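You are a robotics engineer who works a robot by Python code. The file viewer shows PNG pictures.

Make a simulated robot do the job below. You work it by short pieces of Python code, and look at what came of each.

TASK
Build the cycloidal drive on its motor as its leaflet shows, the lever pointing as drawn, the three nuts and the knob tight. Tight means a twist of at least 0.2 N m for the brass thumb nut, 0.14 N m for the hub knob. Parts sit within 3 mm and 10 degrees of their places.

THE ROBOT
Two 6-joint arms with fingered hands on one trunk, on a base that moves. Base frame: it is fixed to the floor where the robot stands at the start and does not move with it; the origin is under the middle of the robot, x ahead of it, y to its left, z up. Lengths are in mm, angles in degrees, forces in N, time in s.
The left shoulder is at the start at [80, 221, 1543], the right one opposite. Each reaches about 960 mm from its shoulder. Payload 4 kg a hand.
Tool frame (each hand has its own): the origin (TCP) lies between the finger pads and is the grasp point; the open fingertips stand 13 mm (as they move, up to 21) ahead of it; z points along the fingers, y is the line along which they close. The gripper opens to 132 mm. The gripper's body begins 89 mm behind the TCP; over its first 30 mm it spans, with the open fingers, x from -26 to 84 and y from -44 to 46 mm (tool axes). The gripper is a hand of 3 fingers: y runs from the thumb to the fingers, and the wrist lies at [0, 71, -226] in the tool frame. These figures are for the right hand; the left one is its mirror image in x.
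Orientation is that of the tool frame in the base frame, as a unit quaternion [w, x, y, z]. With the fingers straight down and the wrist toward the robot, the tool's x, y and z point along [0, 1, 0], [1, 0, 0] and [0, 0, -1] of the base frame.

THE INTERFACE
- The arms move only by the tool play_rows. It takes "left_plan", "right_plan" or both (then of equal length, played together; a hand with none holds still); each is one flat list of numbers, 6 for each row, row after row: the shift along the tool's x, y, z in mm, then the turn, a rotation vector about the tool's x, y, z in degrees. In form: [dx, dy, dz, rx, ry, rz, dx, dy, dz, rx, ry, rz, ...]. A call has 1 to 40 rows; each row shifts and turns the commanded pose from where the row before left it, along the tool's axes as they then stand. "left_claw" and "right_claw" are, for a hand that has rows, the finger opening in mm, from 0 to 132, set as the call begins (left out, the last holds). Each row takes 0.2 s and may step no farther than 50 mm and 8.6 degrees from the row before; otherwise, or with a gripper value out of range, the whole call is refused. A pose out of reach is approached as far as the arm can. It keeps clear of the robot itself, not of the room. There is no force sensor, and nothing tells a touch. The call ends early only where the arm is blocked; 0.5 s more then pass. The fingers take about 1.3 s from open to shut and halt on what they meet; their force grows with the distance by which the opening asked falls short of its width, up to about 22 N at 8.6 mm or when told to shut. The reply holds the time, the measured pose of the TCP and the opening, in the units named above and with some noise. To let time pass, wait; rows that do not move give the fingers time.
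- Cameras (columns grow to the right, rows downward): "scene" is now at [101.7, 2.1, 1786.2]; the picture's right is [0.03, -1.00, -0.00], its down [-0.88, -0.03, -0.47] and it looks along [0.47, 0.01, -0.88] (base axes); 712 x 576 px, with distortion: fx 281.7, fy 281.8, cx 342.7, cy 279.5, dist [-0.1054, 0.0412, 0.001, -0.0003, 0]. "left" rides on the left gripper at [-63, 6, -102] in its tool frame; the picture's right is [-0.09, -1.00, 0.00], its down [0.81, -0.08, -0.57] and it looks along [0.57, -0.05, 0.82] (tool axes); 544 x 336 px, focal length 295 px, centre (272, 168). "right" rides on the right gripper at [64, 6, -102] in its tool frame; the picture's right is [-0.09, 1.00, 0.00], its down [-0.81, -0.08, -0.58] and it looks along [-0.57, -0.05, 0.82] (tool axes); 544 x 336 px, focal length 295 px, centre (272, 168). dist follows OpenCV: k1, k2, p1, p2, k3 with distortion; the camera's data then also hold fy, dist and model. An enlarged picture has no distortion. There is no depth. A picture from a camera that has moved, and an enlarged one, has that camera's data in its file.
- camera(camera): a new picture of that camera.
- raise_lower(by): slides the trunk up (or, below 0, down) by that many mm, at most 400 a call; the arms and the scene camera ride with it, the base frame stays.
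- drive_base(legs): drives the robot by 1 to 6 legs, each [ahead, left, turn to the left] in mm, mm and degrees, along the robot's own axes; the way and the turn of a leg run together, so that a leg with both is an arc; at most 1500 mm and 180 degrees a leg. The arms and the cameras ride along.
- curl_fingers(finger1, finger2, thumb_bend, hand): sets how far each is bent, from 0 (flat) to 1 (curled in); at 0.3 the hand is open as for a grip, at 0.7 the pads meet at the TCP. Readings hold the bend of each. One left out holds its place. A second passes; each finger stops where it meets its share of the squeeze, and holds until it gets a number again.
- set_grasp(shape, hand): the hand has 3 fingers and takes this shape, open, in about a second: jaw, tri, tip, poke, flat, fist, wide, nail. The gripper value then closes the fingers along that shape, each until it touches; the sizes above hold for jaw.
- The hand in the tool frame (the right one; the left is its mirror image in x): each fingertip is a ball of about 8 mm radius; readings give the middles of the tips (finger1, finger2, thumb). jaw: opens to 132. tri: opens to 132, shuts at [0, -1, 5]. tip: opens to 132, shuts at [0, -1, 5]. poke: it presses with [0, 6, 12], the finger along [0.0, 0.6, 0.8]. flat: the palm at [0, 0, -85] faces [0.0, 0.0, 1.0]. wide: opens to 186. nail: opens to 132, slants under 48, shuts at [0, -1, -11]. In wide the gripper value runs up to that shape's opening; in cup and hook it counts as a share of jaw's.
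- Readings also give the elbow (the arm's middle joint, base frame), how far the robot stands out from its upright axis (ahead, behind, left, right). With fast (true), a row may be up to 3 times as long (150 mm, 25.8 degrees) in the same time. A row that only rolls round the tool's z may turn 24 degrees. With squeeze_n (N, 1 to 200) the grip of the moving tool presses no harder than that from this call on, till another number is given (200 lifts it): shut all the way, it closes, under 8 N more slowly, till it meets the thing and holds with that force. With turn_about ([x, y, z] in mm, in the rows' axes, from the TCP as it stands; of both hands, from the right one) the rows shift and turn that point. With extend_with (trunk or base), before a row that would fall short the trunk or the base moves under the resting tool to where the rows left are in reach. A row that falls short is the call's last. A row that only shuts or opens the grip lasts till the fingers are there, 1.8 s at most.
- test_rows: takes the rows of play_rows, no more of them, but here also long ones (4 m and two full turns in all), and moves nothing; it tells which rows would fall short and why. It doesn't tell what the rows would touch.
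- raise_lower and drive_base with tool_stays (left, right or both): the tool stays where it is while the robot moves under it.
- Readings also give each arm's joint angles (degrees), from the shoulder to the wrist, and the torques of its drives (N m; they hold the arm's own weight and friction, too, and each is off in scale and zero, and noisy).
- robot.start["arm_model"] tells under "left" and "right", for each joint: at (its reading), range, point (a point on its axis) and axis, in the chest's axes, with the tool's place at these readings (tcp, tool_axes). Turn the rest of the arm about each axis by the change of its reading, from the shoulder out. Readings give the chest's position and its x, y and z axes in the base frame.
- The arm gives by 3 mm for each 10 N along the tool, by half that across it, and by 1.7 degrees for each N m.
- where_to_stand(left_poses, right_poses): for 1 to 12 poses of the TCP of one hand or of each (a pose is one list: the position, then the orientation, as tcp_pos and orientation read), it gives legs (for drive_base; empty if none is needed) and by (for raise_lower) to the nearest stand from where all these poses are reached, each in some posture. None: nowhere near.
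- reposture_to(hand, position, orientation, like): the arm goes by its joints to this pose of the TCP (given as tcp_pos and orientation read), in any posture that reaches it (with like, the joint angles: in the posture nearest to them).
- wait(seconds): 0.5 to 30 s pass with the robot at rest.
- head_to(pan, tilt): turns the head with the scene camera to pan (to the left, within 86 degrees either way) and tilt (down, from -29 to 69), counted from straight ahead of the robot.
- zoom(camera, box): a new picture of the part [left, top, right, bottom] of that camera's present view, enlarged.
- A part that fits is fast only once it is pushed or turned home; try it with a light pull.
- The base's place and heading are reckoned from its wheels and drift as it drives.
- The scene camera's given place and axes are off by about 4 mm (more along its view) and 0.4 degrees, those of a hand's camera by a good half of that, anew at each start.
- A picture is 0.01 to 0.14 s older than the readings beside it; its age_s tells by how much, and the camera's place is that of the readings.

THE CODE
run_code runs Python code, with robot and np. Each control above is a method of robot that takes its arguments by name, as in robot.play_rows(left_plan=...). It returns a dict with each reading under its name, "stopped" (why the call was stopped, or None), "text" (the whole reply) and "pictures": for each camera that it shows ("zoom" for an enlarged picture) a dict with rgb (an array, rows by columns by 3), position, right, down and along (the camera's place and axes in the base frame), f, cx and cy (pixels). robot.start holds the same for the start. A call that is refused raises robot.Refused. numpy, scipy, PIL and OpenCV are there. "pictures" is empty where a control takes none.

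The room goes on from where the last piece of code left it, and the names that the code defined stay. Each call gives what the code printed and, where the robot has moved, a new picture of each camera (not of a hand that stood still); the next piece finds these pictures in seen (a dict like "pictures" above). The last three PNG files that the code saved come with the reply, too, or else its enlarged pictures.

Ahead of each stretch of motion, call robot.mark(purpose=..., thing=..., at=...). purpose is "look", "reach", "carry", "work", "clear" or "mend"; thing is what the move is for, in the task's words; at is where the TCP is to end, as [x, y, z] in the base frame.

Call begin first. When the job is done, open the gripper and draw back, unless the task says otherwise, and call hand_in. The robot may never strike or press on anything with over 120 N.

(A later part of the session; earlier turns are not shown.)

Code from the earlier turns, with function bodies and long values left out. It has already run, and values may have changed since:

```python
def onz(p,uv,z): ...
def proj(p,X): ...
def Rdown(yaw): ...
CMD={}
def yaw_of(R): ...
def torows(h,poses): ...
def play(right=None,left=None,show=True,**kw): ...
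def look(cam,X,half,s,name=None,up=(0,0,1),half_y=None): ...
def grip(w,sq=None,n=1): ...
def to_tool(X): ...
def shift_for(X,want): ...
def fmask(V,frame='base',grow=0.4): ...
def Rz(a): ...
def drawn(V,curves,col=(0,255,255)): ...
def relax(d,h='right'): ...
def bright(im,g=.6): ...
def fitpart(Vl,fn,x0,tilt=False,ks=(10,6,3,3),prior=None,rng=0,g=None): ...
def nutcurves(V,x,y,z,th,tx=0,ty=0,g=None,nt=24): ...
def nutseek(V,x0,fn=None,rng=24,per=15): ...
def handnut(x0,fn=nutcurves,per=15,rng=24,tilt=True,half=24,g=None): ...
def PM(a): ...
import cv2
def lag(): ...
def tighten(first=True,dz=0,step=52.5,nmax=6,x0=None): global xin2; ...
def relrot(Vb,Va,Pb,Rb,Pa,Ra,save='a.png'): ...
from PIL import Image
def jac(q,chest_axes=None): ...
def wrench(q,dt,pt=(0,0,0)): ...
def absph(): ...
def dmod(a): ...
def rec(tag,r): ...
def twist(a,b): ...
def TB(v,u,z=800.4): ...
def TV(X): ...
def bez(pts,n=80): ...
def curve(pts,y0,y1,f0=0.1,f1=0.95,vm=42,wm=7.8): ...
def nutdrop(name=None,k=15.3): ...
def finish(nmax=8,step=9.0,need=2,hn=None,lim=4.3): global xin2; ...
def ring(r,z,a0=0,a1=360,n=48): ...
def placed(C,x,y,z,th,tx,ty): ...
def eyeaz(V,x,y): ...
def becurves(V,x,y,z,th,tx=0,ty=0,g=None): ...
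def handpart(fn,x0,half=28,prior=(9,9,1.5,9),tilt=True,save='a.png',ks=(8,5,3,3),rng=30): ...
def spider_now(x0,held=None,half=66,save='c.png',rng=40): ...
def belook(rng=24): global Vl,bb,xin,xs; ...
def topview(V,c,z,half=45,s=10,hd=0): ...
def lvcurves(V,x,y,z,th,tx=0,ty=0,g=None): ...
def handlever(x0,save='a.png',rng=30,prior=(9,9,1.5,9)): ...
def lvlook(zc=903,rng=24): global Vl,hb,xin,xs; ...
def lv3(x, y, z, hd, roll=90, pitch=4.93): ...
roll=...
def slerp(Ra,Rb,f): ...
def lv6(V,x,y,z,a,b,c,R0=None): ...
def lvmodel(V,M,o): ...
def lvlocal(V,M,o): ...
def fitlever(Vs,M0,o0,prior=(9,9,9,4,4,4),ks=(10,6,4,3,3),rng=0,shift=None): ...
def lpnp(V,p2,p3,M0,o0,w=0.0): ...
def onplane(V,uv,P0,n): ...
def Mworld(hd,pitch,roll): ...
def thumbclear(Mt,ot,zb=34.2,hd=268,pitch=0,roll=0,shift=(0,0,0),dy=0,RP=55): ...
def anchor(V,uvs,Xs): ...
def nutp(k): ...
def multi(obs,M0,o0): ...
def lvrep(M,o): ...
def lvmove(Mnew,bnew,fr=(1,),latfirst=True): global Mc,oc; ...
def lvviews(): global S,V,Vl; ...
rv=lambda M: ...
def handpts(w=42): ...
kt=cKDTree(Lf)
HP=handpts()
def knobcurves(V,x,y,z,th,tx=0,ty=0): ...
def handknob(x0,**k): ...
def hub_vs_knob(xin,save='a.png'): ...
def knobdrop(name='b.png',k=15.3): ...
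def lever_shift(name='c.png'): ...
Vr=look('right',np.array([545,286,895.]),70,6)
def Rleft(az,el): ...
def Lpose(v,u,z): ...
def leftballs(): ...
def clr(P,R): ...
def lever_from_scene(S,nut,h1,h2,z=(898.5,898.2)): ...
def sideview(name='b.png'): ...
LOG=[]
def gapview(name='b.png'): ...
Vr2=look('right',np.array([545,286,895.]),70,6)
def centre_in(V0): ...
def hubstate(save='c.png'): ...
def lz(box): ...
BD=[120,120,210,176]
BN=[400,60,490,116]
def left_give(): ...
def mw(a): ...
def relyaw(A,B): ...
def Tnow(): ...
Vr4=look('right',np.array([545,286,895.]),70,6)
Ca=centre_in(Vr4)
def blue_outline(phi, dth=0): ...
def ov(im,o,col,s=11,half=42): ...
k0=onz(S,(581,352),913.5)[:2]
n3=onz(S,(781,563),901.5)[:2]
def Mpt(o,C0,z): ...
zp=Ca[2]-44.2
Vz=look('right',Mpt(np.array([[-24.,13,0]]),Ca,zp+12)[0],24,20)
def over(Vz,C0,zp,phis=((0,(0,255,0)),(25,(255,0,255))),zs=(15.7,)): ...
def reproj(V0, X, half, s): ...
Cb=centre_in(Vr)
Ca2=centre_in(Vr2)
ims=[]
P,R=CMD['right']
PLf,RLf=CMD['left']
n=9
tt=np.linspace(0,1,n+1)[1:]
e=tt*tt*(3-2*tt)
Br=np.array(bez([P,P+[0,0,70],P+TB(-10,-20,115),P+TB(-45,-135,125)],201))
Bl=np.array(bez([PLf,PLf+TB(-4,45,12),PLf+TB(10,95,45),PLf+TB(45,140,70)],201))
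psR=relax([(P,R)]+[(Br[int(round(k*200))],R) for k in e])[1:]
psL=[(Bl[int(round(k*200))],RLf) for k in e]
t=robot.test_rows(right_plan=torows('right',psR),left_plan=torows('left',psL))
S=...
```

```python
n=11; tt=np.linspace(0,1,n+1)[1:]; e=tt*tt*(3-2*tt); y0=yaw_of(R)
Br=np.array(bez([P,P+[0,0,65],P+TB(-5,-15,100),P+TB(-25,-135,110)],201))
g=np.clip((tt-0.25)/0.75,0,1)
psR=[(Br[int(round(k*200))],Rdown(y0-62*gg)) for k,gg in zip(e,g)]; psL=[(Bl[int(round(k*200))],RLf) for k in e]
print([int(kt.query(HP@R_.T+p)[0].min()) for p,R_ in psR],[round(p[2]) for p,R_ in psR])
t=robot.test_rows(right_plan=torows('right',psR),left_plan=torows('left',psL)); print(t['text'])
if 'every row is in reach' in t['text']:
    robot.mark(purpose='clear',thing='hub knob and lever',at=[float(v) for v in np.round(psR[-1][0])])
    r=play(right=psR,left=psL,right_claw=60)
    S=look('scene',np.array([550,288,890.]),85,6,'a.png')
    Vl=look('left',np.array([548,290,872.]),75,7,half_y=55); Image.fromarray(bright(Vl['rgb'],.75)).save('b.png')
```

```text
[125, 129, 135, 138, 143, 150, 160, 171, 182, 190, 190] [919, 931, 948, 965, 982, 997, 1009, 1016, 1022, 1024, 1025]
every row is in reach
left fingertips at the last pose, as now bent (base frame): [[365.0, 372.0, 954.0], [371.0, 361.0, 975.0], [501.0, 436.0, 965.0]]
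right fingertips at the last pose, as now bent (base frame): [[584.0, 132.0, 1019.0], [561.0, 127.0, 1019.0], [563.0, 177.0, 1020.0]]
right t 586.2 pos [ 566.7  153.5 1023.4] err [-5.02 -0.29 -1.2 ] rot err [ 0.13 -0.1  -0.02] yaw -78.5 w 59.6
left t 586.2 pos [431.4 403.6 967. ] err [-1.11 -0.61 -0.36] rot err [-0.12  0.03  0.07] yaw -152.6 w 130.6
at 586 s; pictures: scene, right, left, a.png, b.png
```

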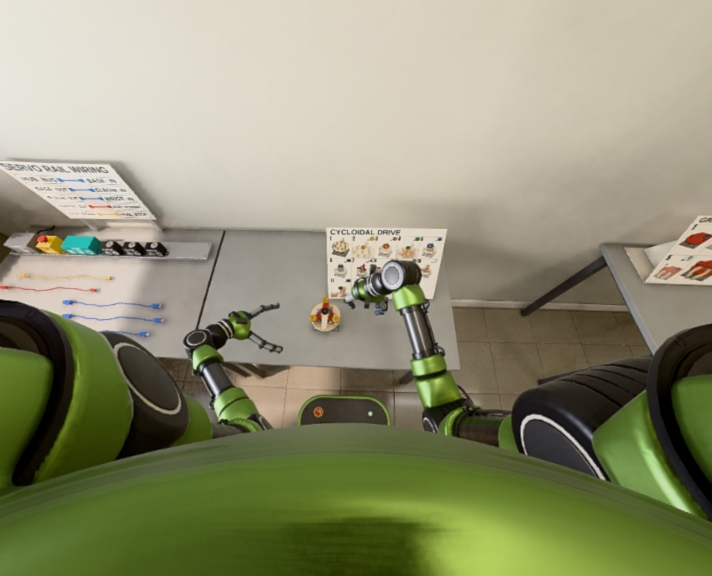

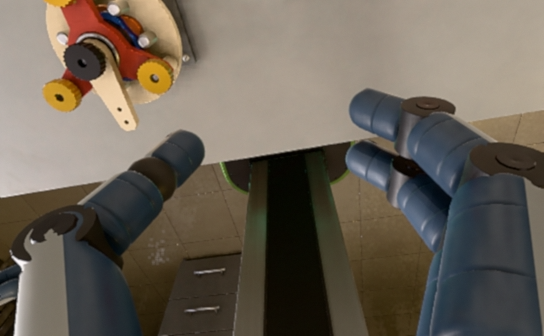

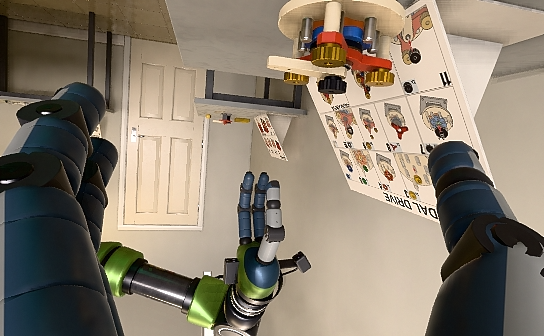

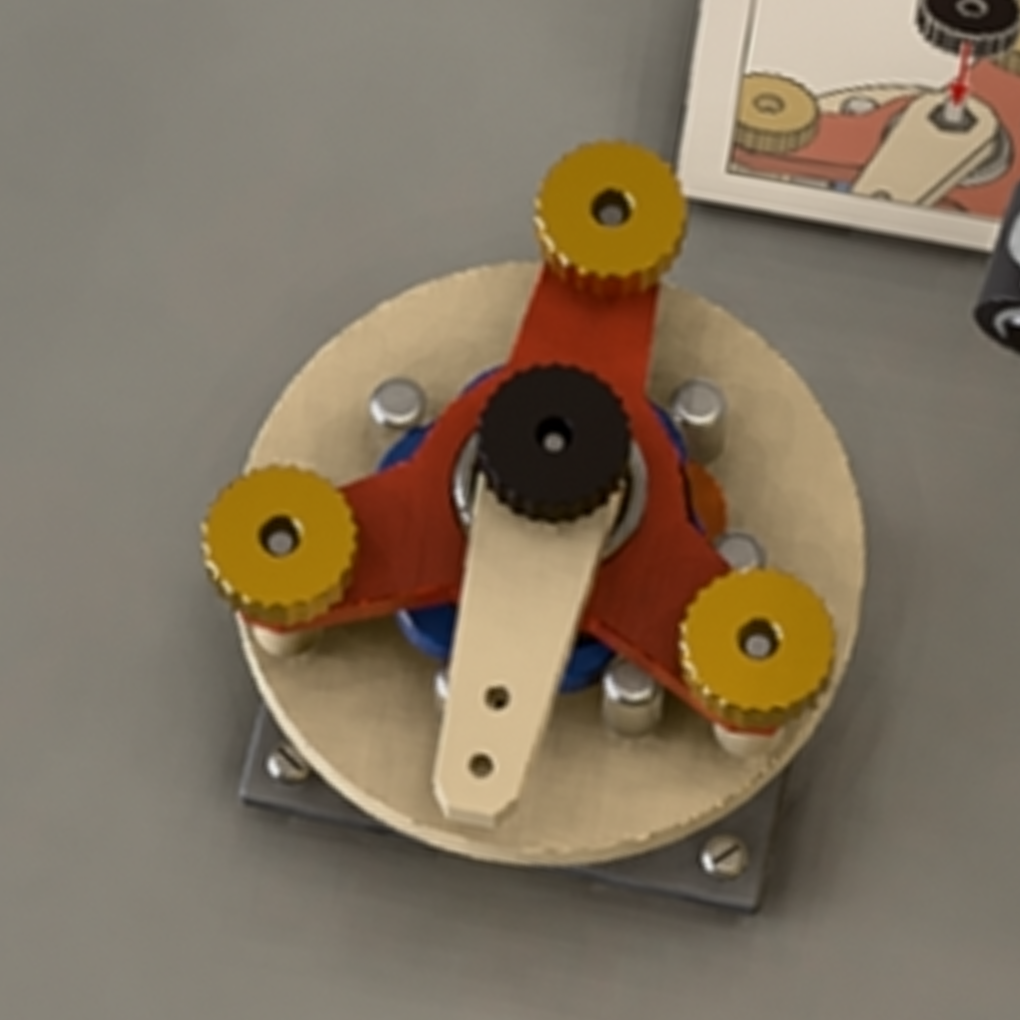

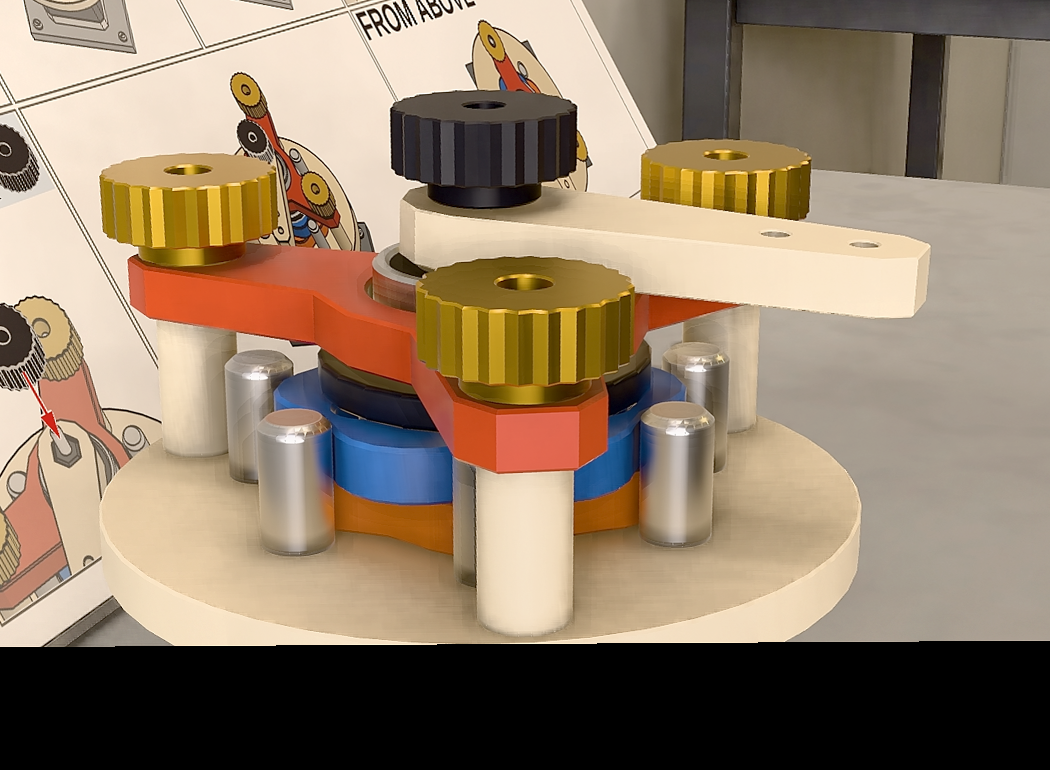

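```python
N=[onz(S,uv,901.5)[:2] for uv in ((610,206),(279,535),(758,638))]; c0=np.mean(N,0)
print('far nut dir',np.degrees(np.arctan2(*(N[0]-c0)[::-1]))%360)
for uv in ((497,697),(481,765)):
    p=onz(S,uv,899.5)[:2]-c0; print('lever',round(np.linalg.norm(p),1),round(np.degrees(np.arctan2(p[1],p[0]))%360,1))
print('knob off axis',onz(S,(554,435),913.5)[:2]-c0)
for V0,tag in ((Vr,'earlier'),(Vr4,'after tightening')):
    V0=dict(V0); V0.pop('mask',None); ph=[]
    for guess in ((545.7,240.9),(600.3,299.8),(521.9,317.8)):
        x0=nutseek(V0,np.r_[guess,901.0,0],nutcurves,24,15); x,q,m=fitpart([V0],nutcurves,x0,ks=(5,3,3),prior=[9,9,9,9]); ph.append(round(x[3]%15,1))
    print(tag,ph)
Vk=look('right',np.array([555,288,910.]),22,12); Vk['rgb']=bright(Vk['rgb'],.5)
x0=nutseek(Vk,np.r_[555,288,913.5,0],knobcurves,60,15); x,q,m=fitpart([Vk],knobcurves,x0,ks=(8,5,3,3),prior=[9,9,1,9]); print('knob',x,q)
Vk4=dict(Vr4,rgb=bright(Vr4['rgb'],.5)); Vk4.pop('mask',None); x0=nutseek(Vk4,np.r_[555,288,913.5,0],knobcurves,30,15); x,q,m=fitpart([Vk4],knobcurves,x0,ks=(5,3,3),prior=[9,9,1,9]); print('knob at release',x,q)
Lp=robot.zoom(camera='left',box=[300,40,420,114])['pictures']['zoom']
# rectify the leaflet's lower right panel from the left camera
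nrm=np.cross(TB(0,1,0),TB(146,0,261)); e_up=TB(146,0,261)/np.hypot(146,261); o_=TB(723,-314,800)
Vlf=look('left',o_+TB(0,90,0)+e_up*60,85,6)
gu=np.linspace(170,0,850); gv=np.linspace(120,0,600); X=o_+gu[None,:,None]*TB(0,1,0)+gv[:,None,None]*e_up
uv=proj(Vlf,X.reshape(-1,3)).reshape(600,850,2).astype(np.float32); Image.fromarray(cv2.remap(Vlf['rgb'],uv[...,0],uv[...,1],cv2.INTER_CUBIC)).save('a.png')
Sx=look('scene',o_+TB(0,85,0)+e_up*55,75,6,'b.png')
Image.fromarray(topview(S,np.r_[c0,0],899.5,half=75,s=5,hd=17.2)).save('c.png')
```

```text
far nut dir 17.081416495925012
lever 42.1 198.2
lever 54.1 198.0
knob off axis [-0.35 -1.06]
earlier [np.float64(3.3), np.float64(8.0), np.float64(6.0)]
after tightening [np.float64(3.2), np.float64(7.9), np.float64(6.0)]
knob [556.58 285.6  913.56  13.9 ] (1.04, 90, 154)
knob at release [555.83 289.1  913.96  13.41] (0.54, 114, 154)
at 586 s; pictures: a.png, b.png, c.png
```

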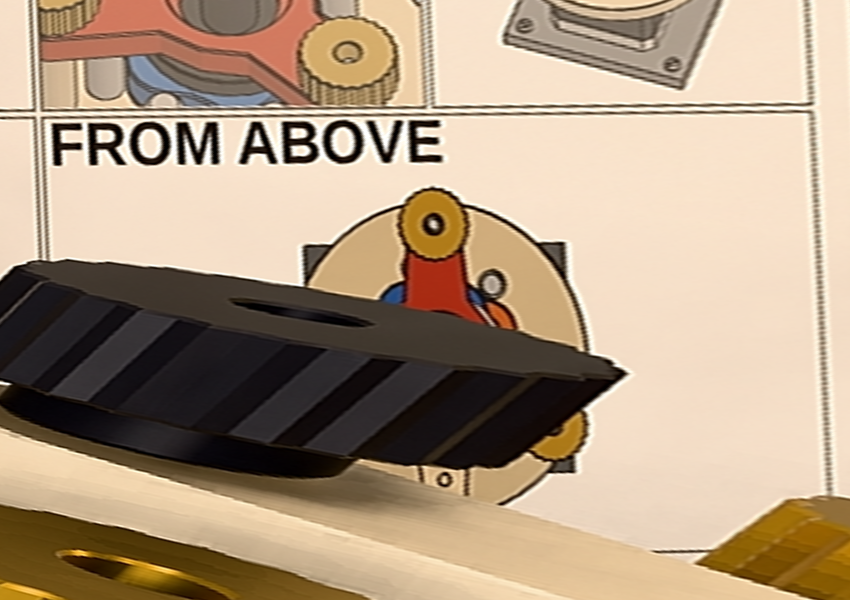

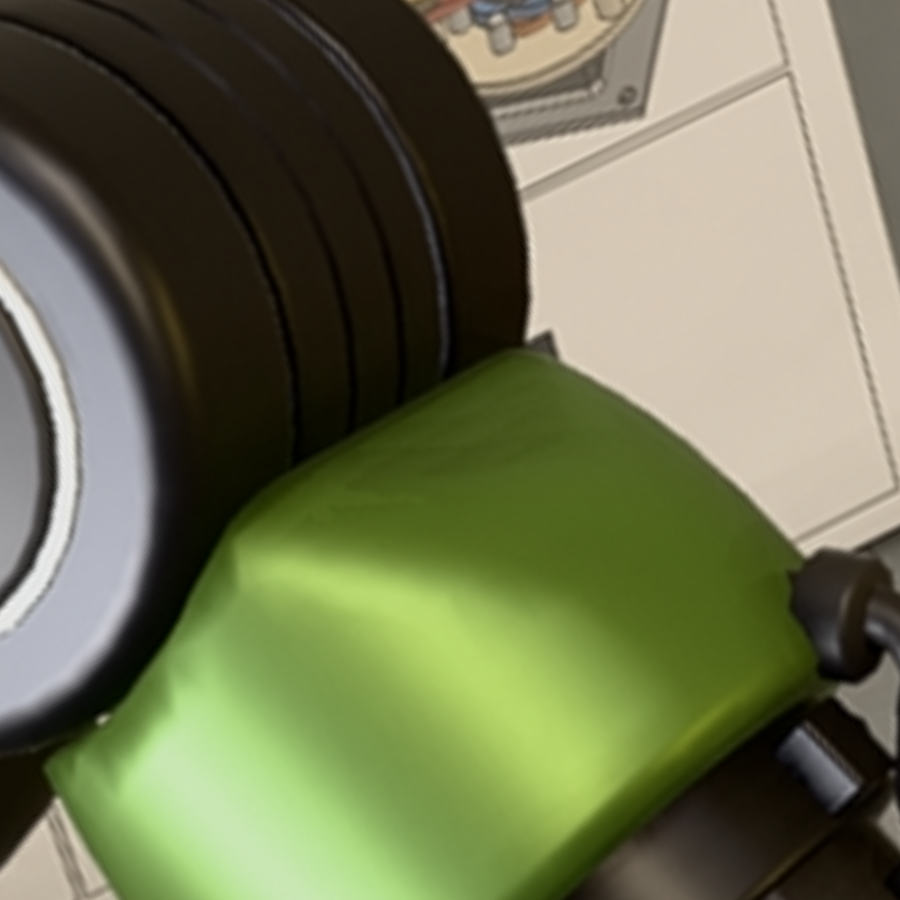

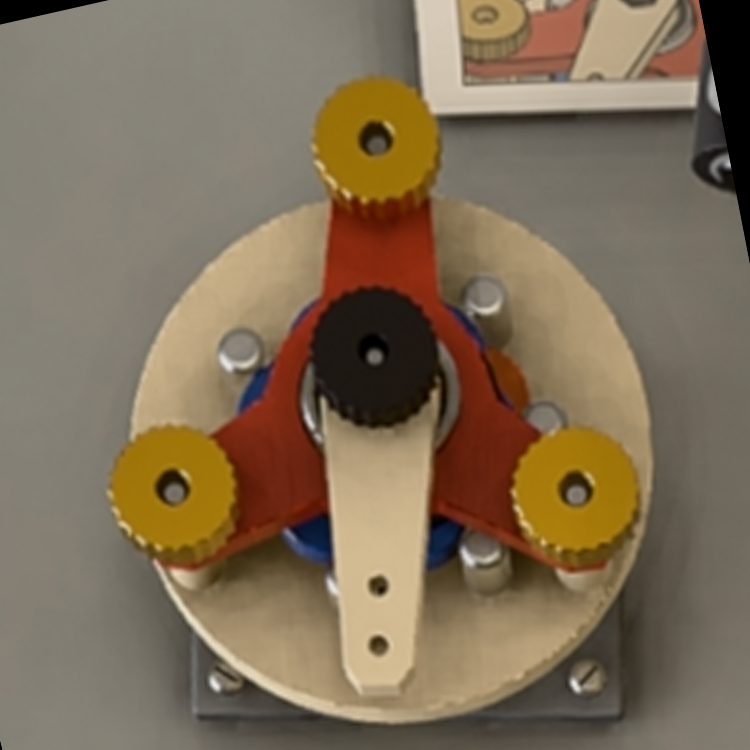

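```python
Pr,Rr=CMD['right']; Pl,Rl_=CMD['left']; AX=np.array([0.0,2.2,0]); YG=-30
Pg=np.array([557.79,289.52,914.6])-Rdown(YG)@AX; Ph=Pg+[0,0,16]
n=10; tt=np.linspace(0,1,n+1)[1:]; e=tt*tt*(3-2*tt); y0=yaw_of(Rr)
Br=np.array(bez([Pr,Ph+TB(-5,-20,80),Ph+[0,0,45],Ph],201)); PLh=PLf+TB(0,5,0.5)
Bl=np.array(bez([Pl,PLf+TB(10,95,45),PLf+TB(-4,45,12),PLh],201))
g=np.clip(tt/0.8,0,1)
psR=[(Br[int(round(k*200))],Rdown(y0+(YG-y0)*gg)) for k,gg in zip(e,g)]; psL=[(Bl[int(round(k*200))],RLf) for k in e]
print([int(kt.query(HP@R_.T+p)[0].min()) for p,R_ in psR],[float(clr(*p)[1]) for p in psL])
t=robot.test_rows(right_plan=torows('right',psR),left_plan=torows('left',psL)); print(t['text'])
if 'every row is in reach' in t['text']:
    robot.mark(purpose='reach',thing='hub knob',at=[float(v) for v in np.round(Pg)])
    r=play(right=psR,left=psL,right_claw=31)
    Vk=fmask(look('right',np.array([555.8,289,910.]),22,14)); Vk['rgb']=bright(Vk['rgb'],.5)
    x0=nutseek(Vk,np.r_[555.8,289,913.7,0],knobcurves,40,15); ck,q,m=fitpart([Vk],knobcurves,x0,ks=(8,5,3,3),prior=[9,9,.6,9]); print(ck,q,to_tool(ck[:3])); drawn(Vk,m(ck,0)).save('a.png')
    print(shift_for(ck[:3],np.array([1.9,3.4,0.7])))
    sideview('b.png'); S=look('scene',np.array([535,290,895.]),80,6,'c.png')
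```

```text
[190, 182, 170, 158, 147, 140, 134, 130, 126, 124] [105.3, 93.1, 75.6, 55.1, 34.4, 17.7, 9.7, 10.3, 11.3, 11.6]
every row is in reach
left fingertips at the last pose, as now bent (base frame): [[362.0, 229.0, 885.0], [368.0, 219.0, 906.0], [497.0, 293.0, 896.0]]
right fingertips at the last pose, as now bent (base frame): [[591.0, 281.0, 925.0], [579.0, 260.0, 925.0], [519.0, 309.0, 926.0]]
right t 588.8 pos [554.3 290.3 929.5] err [-1.58 -0.32 -1.1 ] rot err [-0.04 -0.16  0.  ] yaw -30.0 w 30.9
left t 588.8 pos [429.6 260.6 897.1] err [ 0.16 -1.34 -0.76] rot err [-0.12  0.03  0.07] yaw -152.6 w 130.6
[555.84 288.33 913.57  -0.97] (0.38, 111, 154) [ 1.74  3.24 16.17]
[ -0.17  -0.07 -15.47]
at 589 s; pictures: scene, right, left, a.png, b.png, c.png
```

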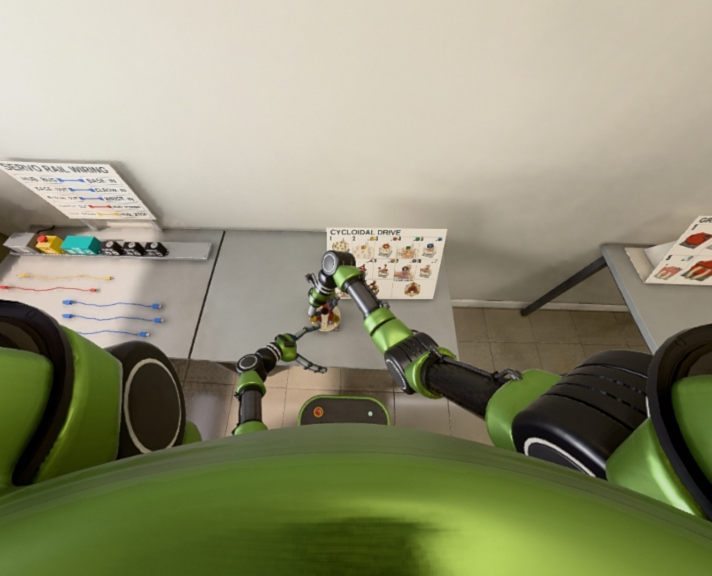

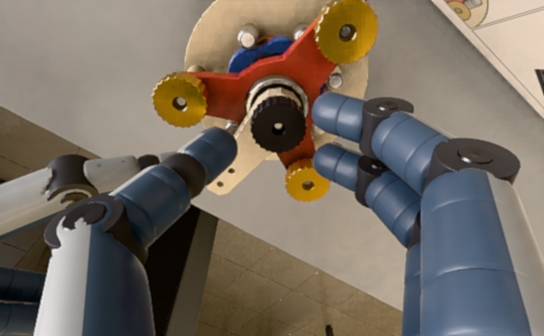

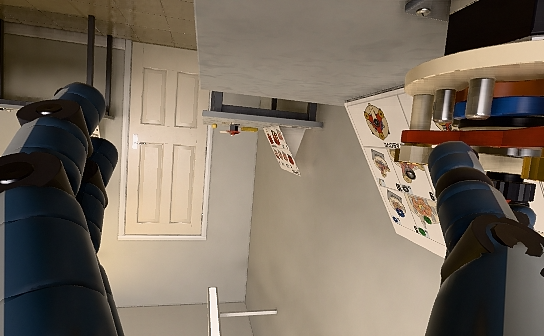

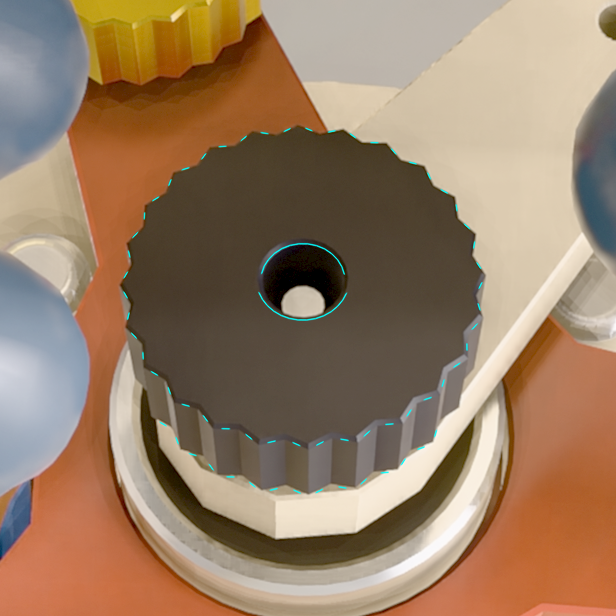

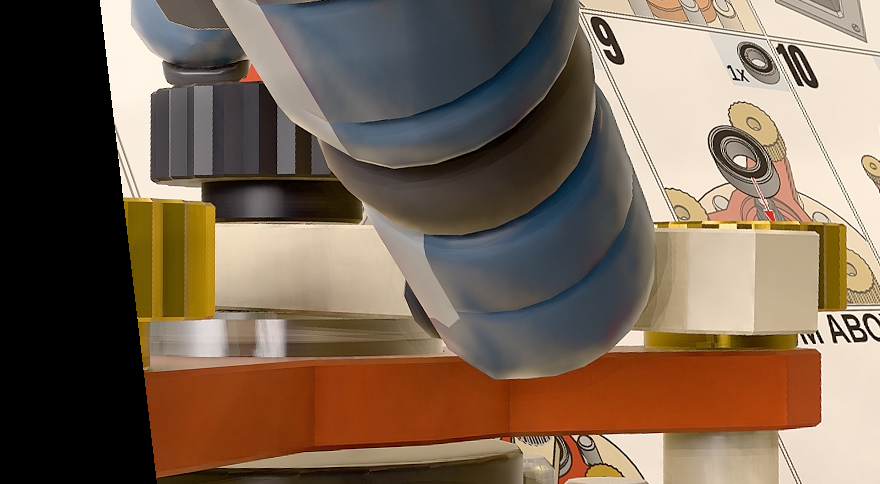

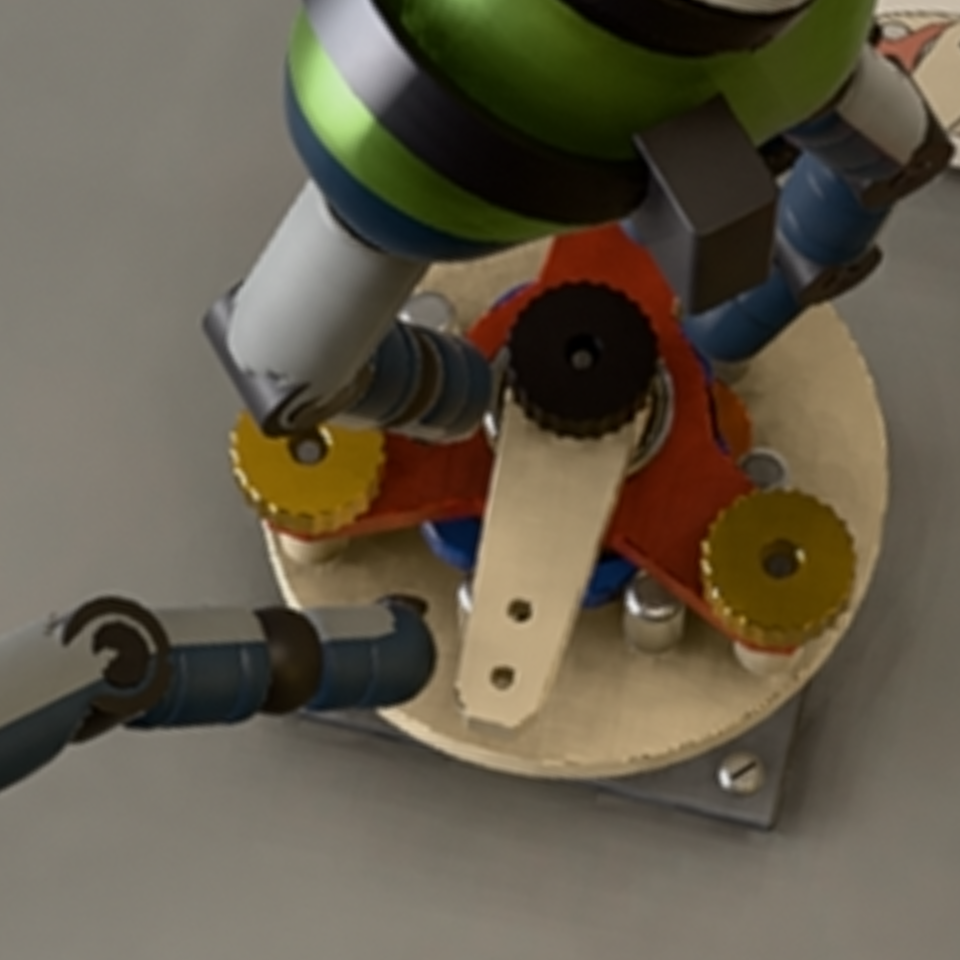

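```python
P,R=CMD['right']; Pl,_=CMD['left']; dP=np.array([-0.17,-0.07,-15.6]); dL=TB(0,-4.6,-0.8)
r=play(right=[(P+dP*f,R) for f in (0.35,0.8,1)],left=[(Pl+dL*f,RLf) for f in (0.35,0.8,1)])
xin2=handknob(np.r_[3.4,1.9,-0.7,0,0,0]); LOG0=LOG; LOG=[]; rec('open',r); base_=LOG[-1]; print(Tnow())
RD=lz(BD); RN=lz(BN); tauL0=np.array(r['left_joint torques'])
sideview('b.png'); S=look('scene',np.array([535,290,895.]),80,6,'c.png')
```

```text
right t 590.0 pos [552.9 290.9 914.7] err [-2.81  0.35 -0.3 ] rot err [-0.14 -0.21 -0.16] yaw -30.2 w 30.9
left t 590.0 pos [430.9 256.4 896. ] err [ 0.1  -1.14 -1.06] rot err [-0.12  0.03  0.07] yaw -152.6 w 130.6
in hand [ 3.14  1.61 -0.48 13.84  1.37  1.33] (0.5, 121, 152)
   open tau [-0.62 14.02  0.4   6.05  0.44 -0.14 -0.16] lag -0.16 ph 13.7
(np.float64(-0.07), np.float64(0.4))
at 590 s; pictures: scene, right, left, a.png, b.png, c.png
```

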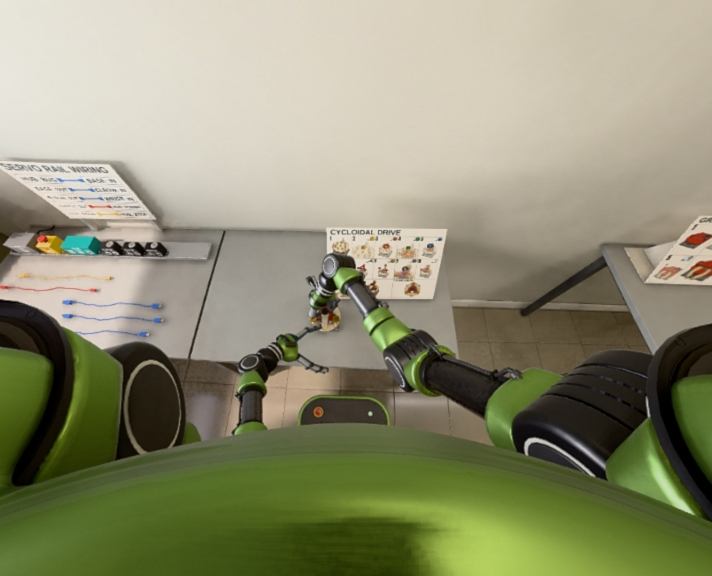

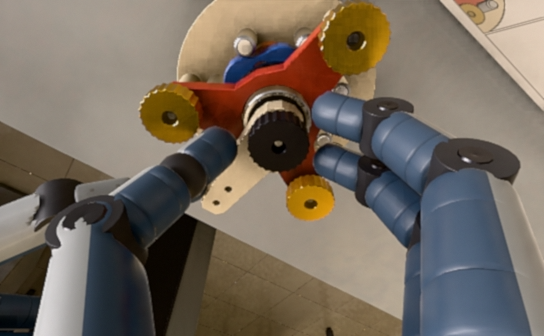

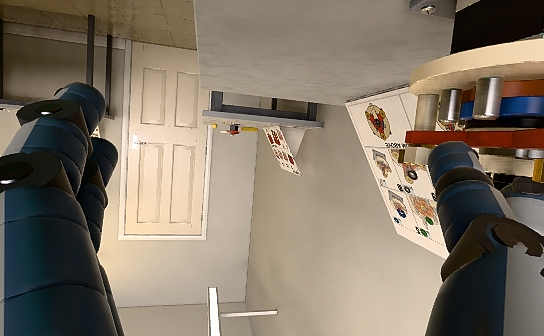

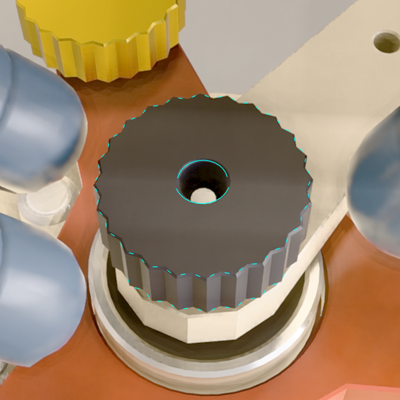

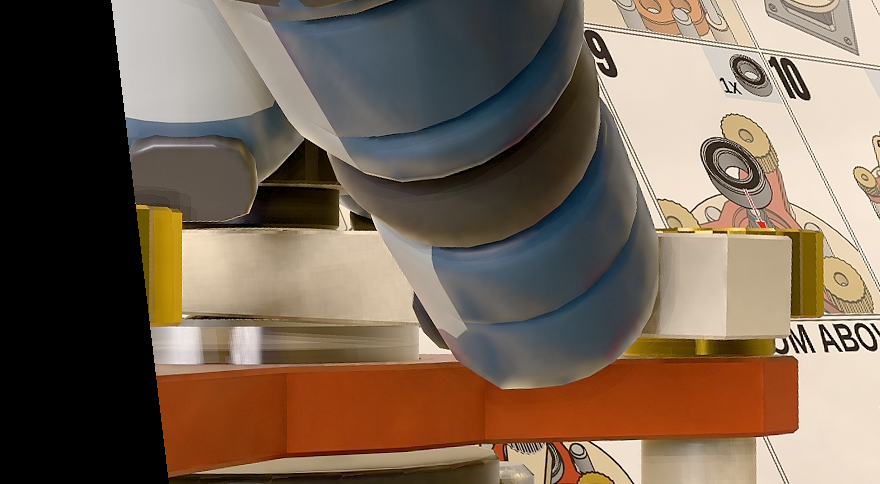

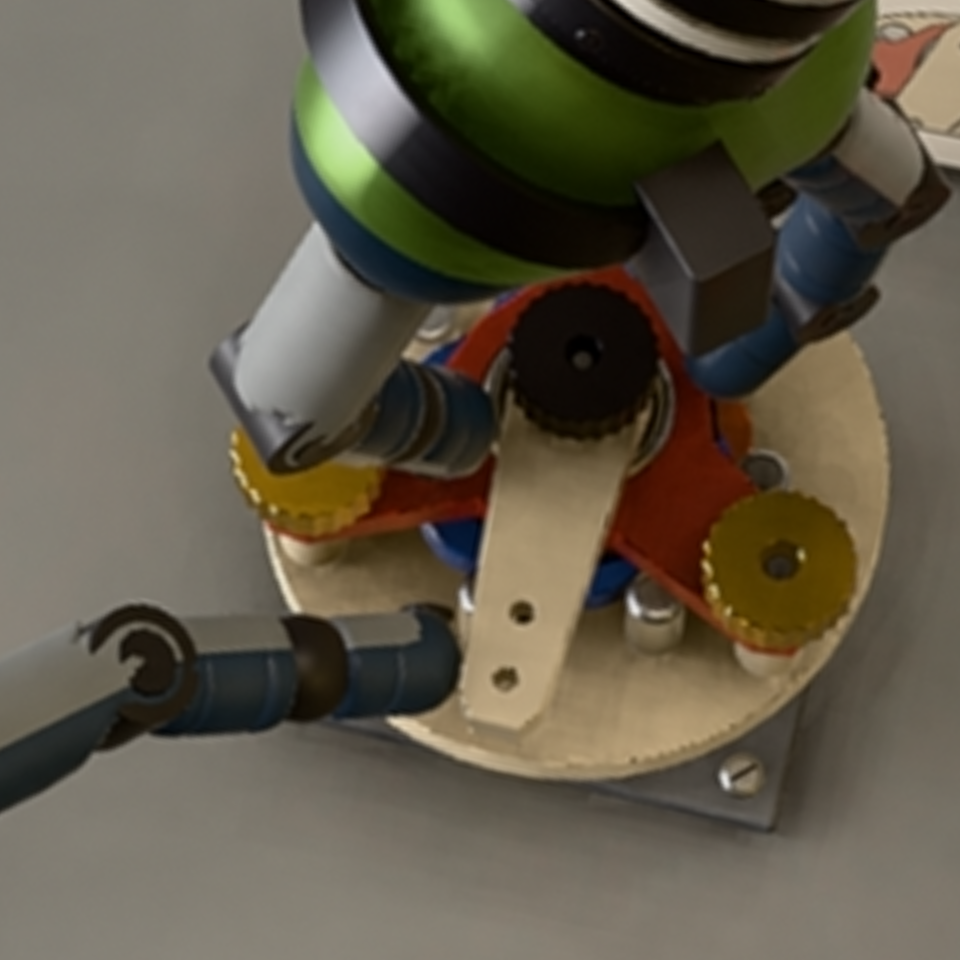

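```python
robot.mark(purpose='work',thing='hub knob',at=[float(v) for v in np.round(CMD['right'][0])])
a0=absph(); tot2=0
for i in range(3):
    kw=dict(claw=0,sq=200,lead=1) if i==0 else dict(lead=0)
    r=roll(-13,step=13,ease=False,**kw); xin2=handnut(np.r_[xin2[0]+(1.5 if i==0 else 0),xin2[1]-0.6,-0.5,0,0,0],fn=knobcurves,g=.5,tilt=False); a=absph(); turned=(a0-a+1)%15-1; a0=a; tot2+=turned
    rec('fin',r); print('   turned',round(turned,1),round(tot2,1),'T,Fx',Tnow(),r['right_fingertips'],r['left_tcp_pos'],np.array(r['left_joint torques'])-tauL0); g_=left_give()
    if r['stopped'] or r['right_fingertips'][0][1]<5 or Tnow()[0]>0.36: break
sideview('b.png'); S=look('scene',np.array([535,290,895.]),80,6,'c.png')
```

```text
t 591.5 stopped None axis [554.8  288.59 914.41] cmd [557.62 289.45 915.  ] yaw -43.23 lag -0.23 w 15.3 tq -0.06 left [70.0, -270.0]
in hand [ 4.34  2.24 -1.02  8.04] (0.91, 40, 73)
   fin tau [-0.18 13.75  0.38  6.92  0.31  0.13 -0.06] lag -0.23 ph 9.8
   turned 3.9 3.9 T,Fx (np.float64(0.1), np.float64(0.7)) [[13.3, 13.0, 4.2], [-11.7, 10.9, 3.6], [0.2, -12.6, 2.2]] [430.8, 256.5, 896.3] [ 0.2   0.77  0.36 -0.7   0.04 -0.03 -0.04]
   left: far shift deg [-0.03 -0.  ] near px [ 0.17 -0.67] 0.98 0.99
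t 592.3 stopped None axis [554.15 288.69 912.71] cmd [557.62 289.45 915.  ] yaw -55.45 lag 0.55 w 14.9 tq 0.19 left [60.0, -280.0]
in hand [ 4.86  2.75 -0.01  1.77] (0.78, 45, 69)
   fin tau [-0.41 12.49  0.41  6.95  0.57  0.1   0.19] lag 0.55 ph 6.3
   turned 3.5 7.4 T,Fx (np.float64(0.29), np.float64(-0.4)) [[12.4, 12.2, 3.9], [-12.2, 11.8, 3.8], [0.3, -12.2, 1.9]] [430.7, 256.9, 896.2] [ 0.89  0.28  0.75  0.33  0.16 -0.28 -0.09]
   left: far shift deg [-0.18 -0.01] near px [-1.06 -0.19] 0.89 0.99
t 593.1 stopped None axis [553.8  290.15 915.6 ] cmd [557.62 289.45 915.  ] yaw -68.57 lag 0.43 w 14.5 tq 0.31 left [50.0, -300.0]
in hand [ 4.48  1.14 -0.28  1.72] (0.47, 45, 65)
   fin tau [-0.34 11.14  0.28  6.69  0.58 -0.17  0.31] lag 0.43 ph 8.1
   turned 13.2 20.5 T,Fx (np.float64(0.26), np.float64(-1.9)) [[12.2, 10.3, 4.3], [-11.6, 12.9, 5.3], [0.3, -12.2, 1.9]] [430.2, 256.8, 897.4] [-0.39  1.15  0.22  0.15  0.23 -0.41 -0.02]
   left: far shift deg [-0.3  -0.04] near px [-2.    0.43] 0.87 0.98
at 593 s; pictures: scene, right, a.png, b.png, c.png
```

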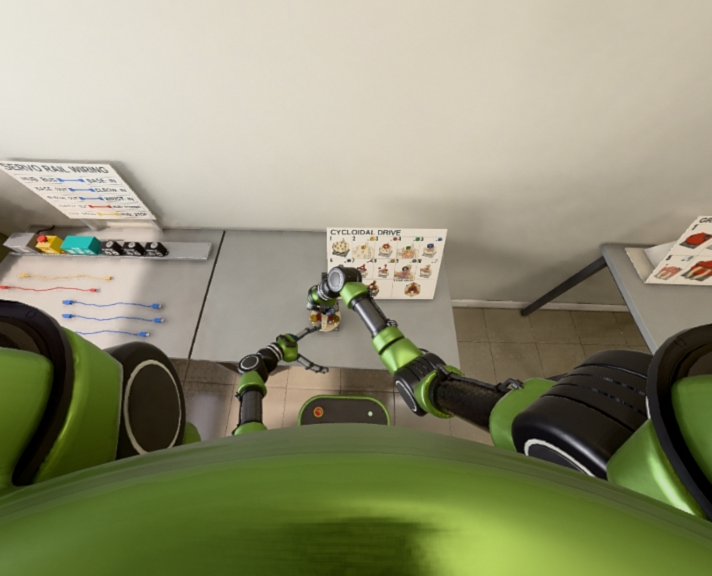

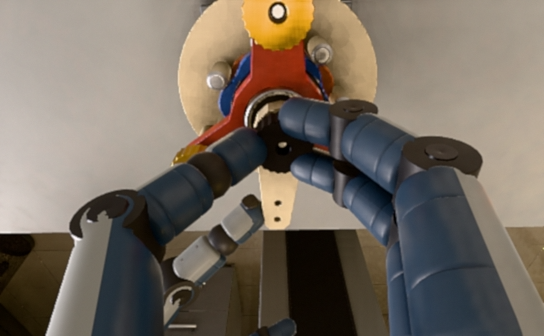

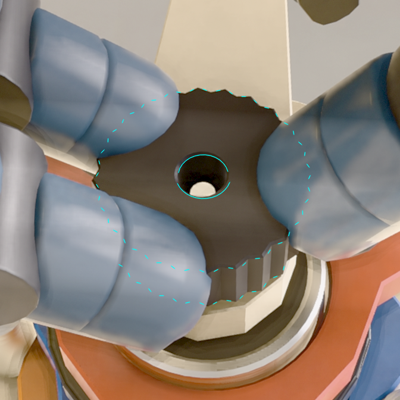

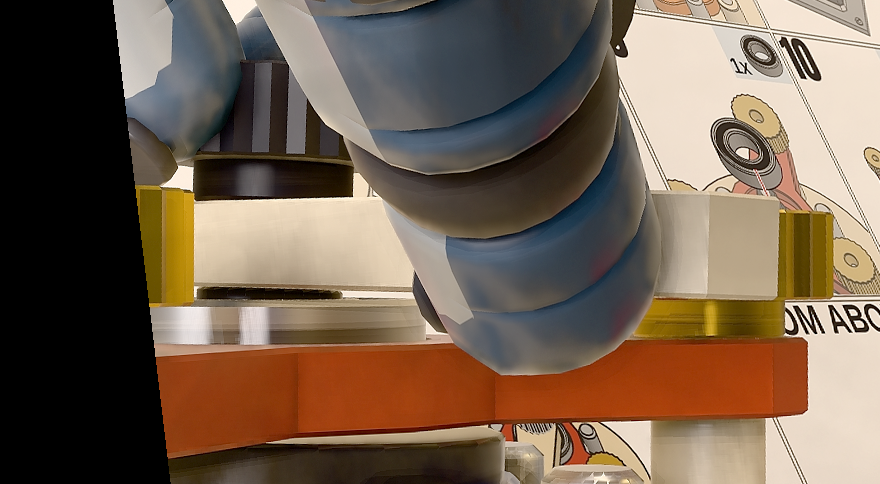

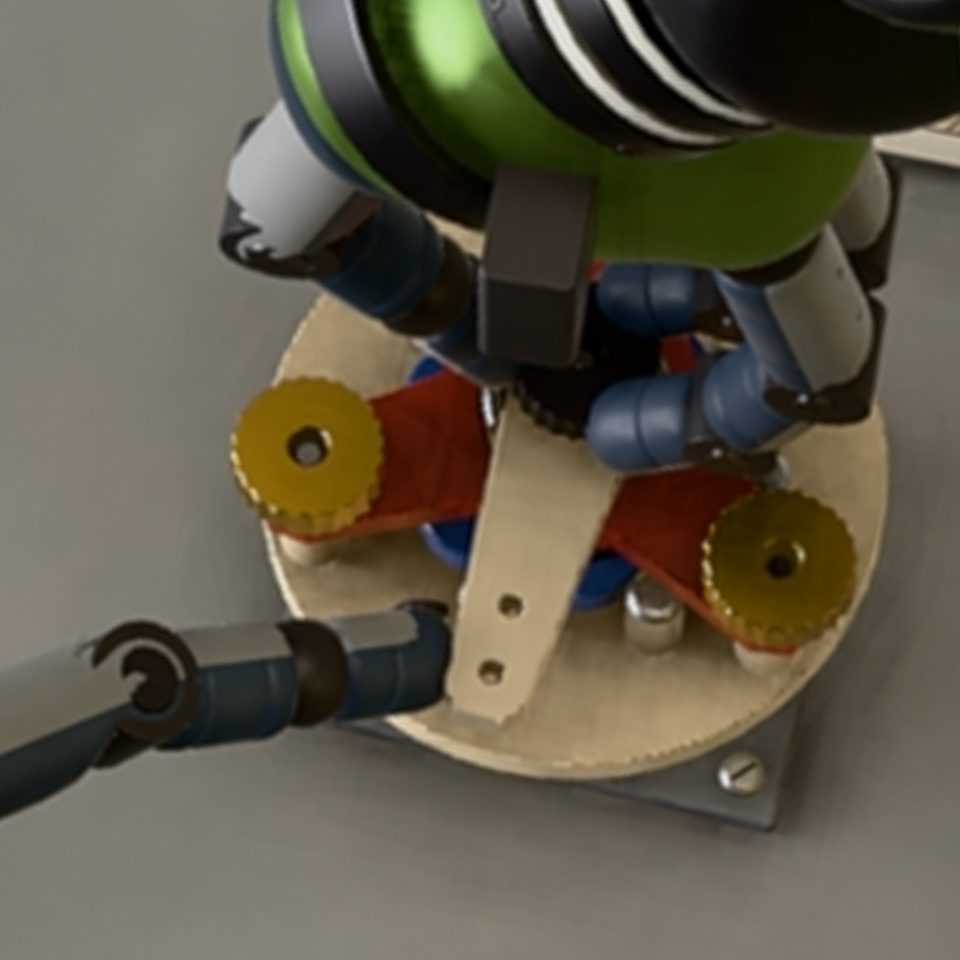

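```python
robot.mark(purpose='clear',thing='hub knob and lever',at=[572,154,1025])
r=grip(31,200); xin2=handknob(np.r_[3.4,1.7,-0.7,0,0,0]); rec('free',r); print(Tnow()); left_give()
sideview('b.png'); S=look('scene',np.array([535,290,895.]),80,6,'c.png')
```

```text
right t 594.5 pos [554.3 289.8 913.9] err [-2.53 -1.7  -1.1 ] rot err [-0.13  0.09 -0.15] yaw -69.2 w 31.3
[[12.3, 24.6, 5.4], [-12.5, 24.0, 5.4], [0.2, -22.7, 4.4]] [0.6, 0.6, 0.61]
in hand [ 3.19  1.5  -0.45  7.38 -0.27 -0.14] (0.27, 126, 154)
   free tau [-0.71 12.84  0.37  6.61  0.34  0.14 -0.13] lag -0.15 ph 13.2
(np.float64(-0.03), np.float64(0.4))
   left: far shift deg [0. 0.] near px [ 0.16 -0.55] 0.97 0.99
at 595 s; pictures: scene, right, a.png, b.png, c.png
```

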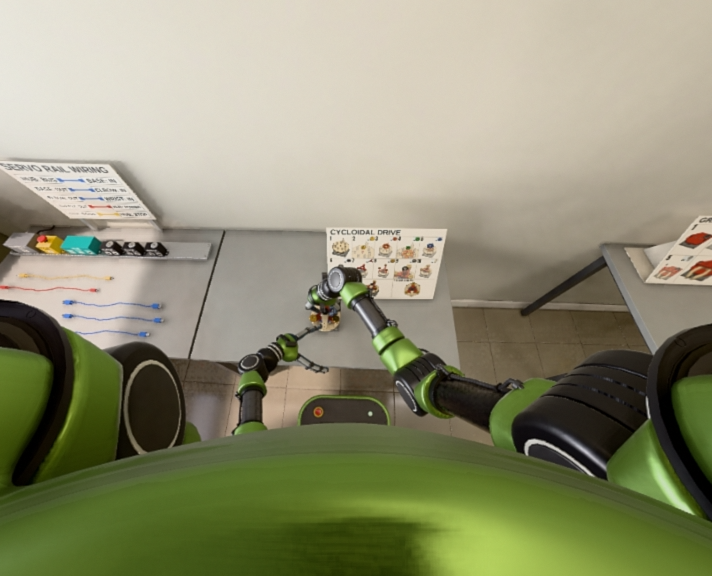

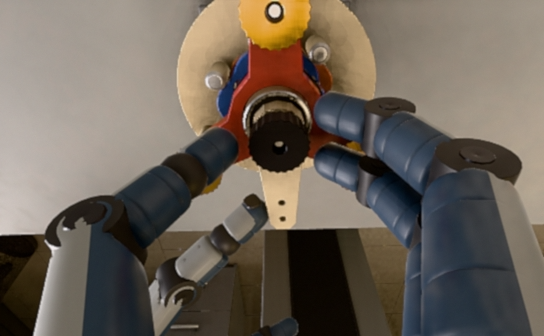

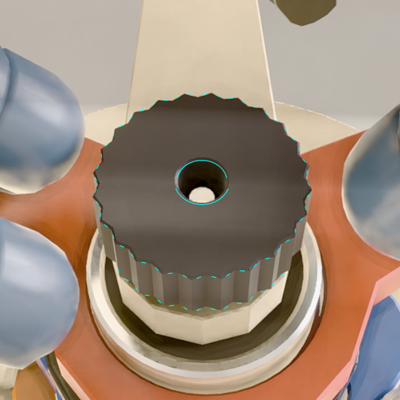

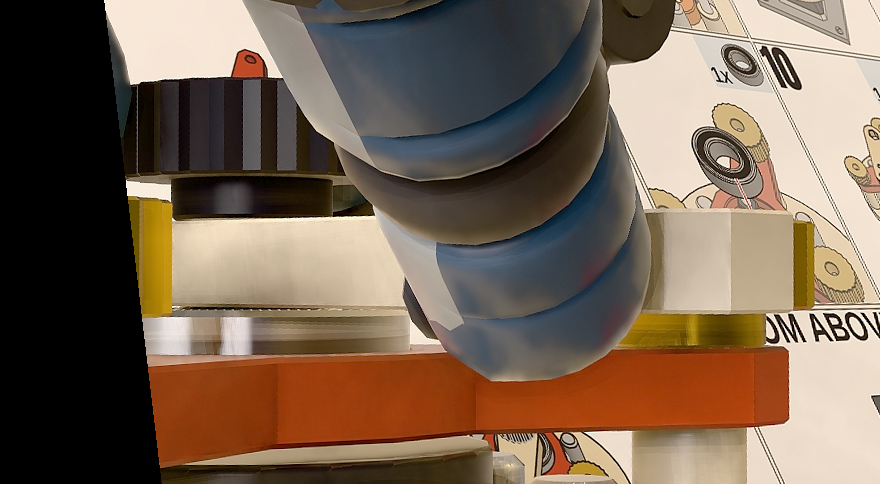

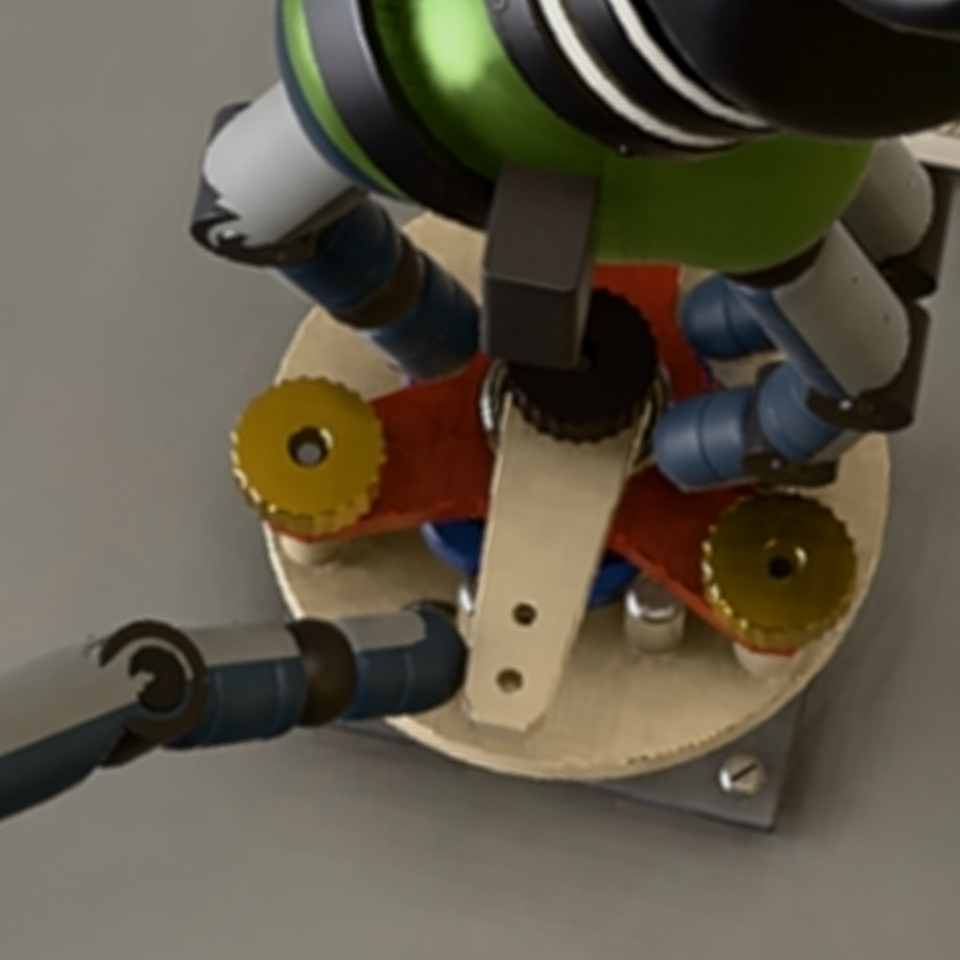

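```python
P,R=CMD['right']; Pl,_=CMD['left']
n=9; tt=np.linspace(0,1,n+1)[1:]; e=tt*tt*(3-2*tt); y0=yaw_of(R)
Br=np.array(bez([P,P+[0,0,65],P+TB(-5,-15,100),P+TB(-25,-135,110)],201)); Bl=np.array(bez([Pl,Pl+TB(-4,45,12),Pl+TB(10,95,45),Pl+TB(45,140,70)],201))
g=np.clip((tt-0.3)/0.7,0,1)
psR=[(Br[int(round(k*200))],Rdown(y0-10*gg)) for k,gg in zip(e,g)]; psL=[(Bl[int(round(k*200))],RLf) for k in e]
t=robot.test_rows(right_plan=torows('right',psR),left_plan=torows('left',psL)); print(t['text'][:60])
if 'every row is in reach' in t['text']:
    r=play(right=psR,left=psL)
    S=look('scene',np.array([550,288,890.]),85,6,'a.png')
    Vl=look('left',np.array([548,290,872.]),75,7,half_y=55); Image.fromarray(bright(Vl['rgb'],.75)).save('b.png')
    Vr5=look('right',np.array([550,288,880.]),70,7); Image.fromarray(bright(Vr5['rgb'],.75)).save('c.png')
```

```text
every row is in reach
left fingertips at the last pose, as n
right t 596.9 pos [ 567.6  155.4 1022.2] err [-5.27  0.25 -2.8 ] rot err [-0.21 -0.25 -0.09] yaw -79.1 w 32.5
left t 596.9 pos [432.3 404.  966.1] err [-0.09 -0.59 -0.96] rot err [-0.07  0.   -0.01] yaw -152.8 w 131.9
at 597 s; pictures: scene, right, left, a.png, b.png, c.png
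```

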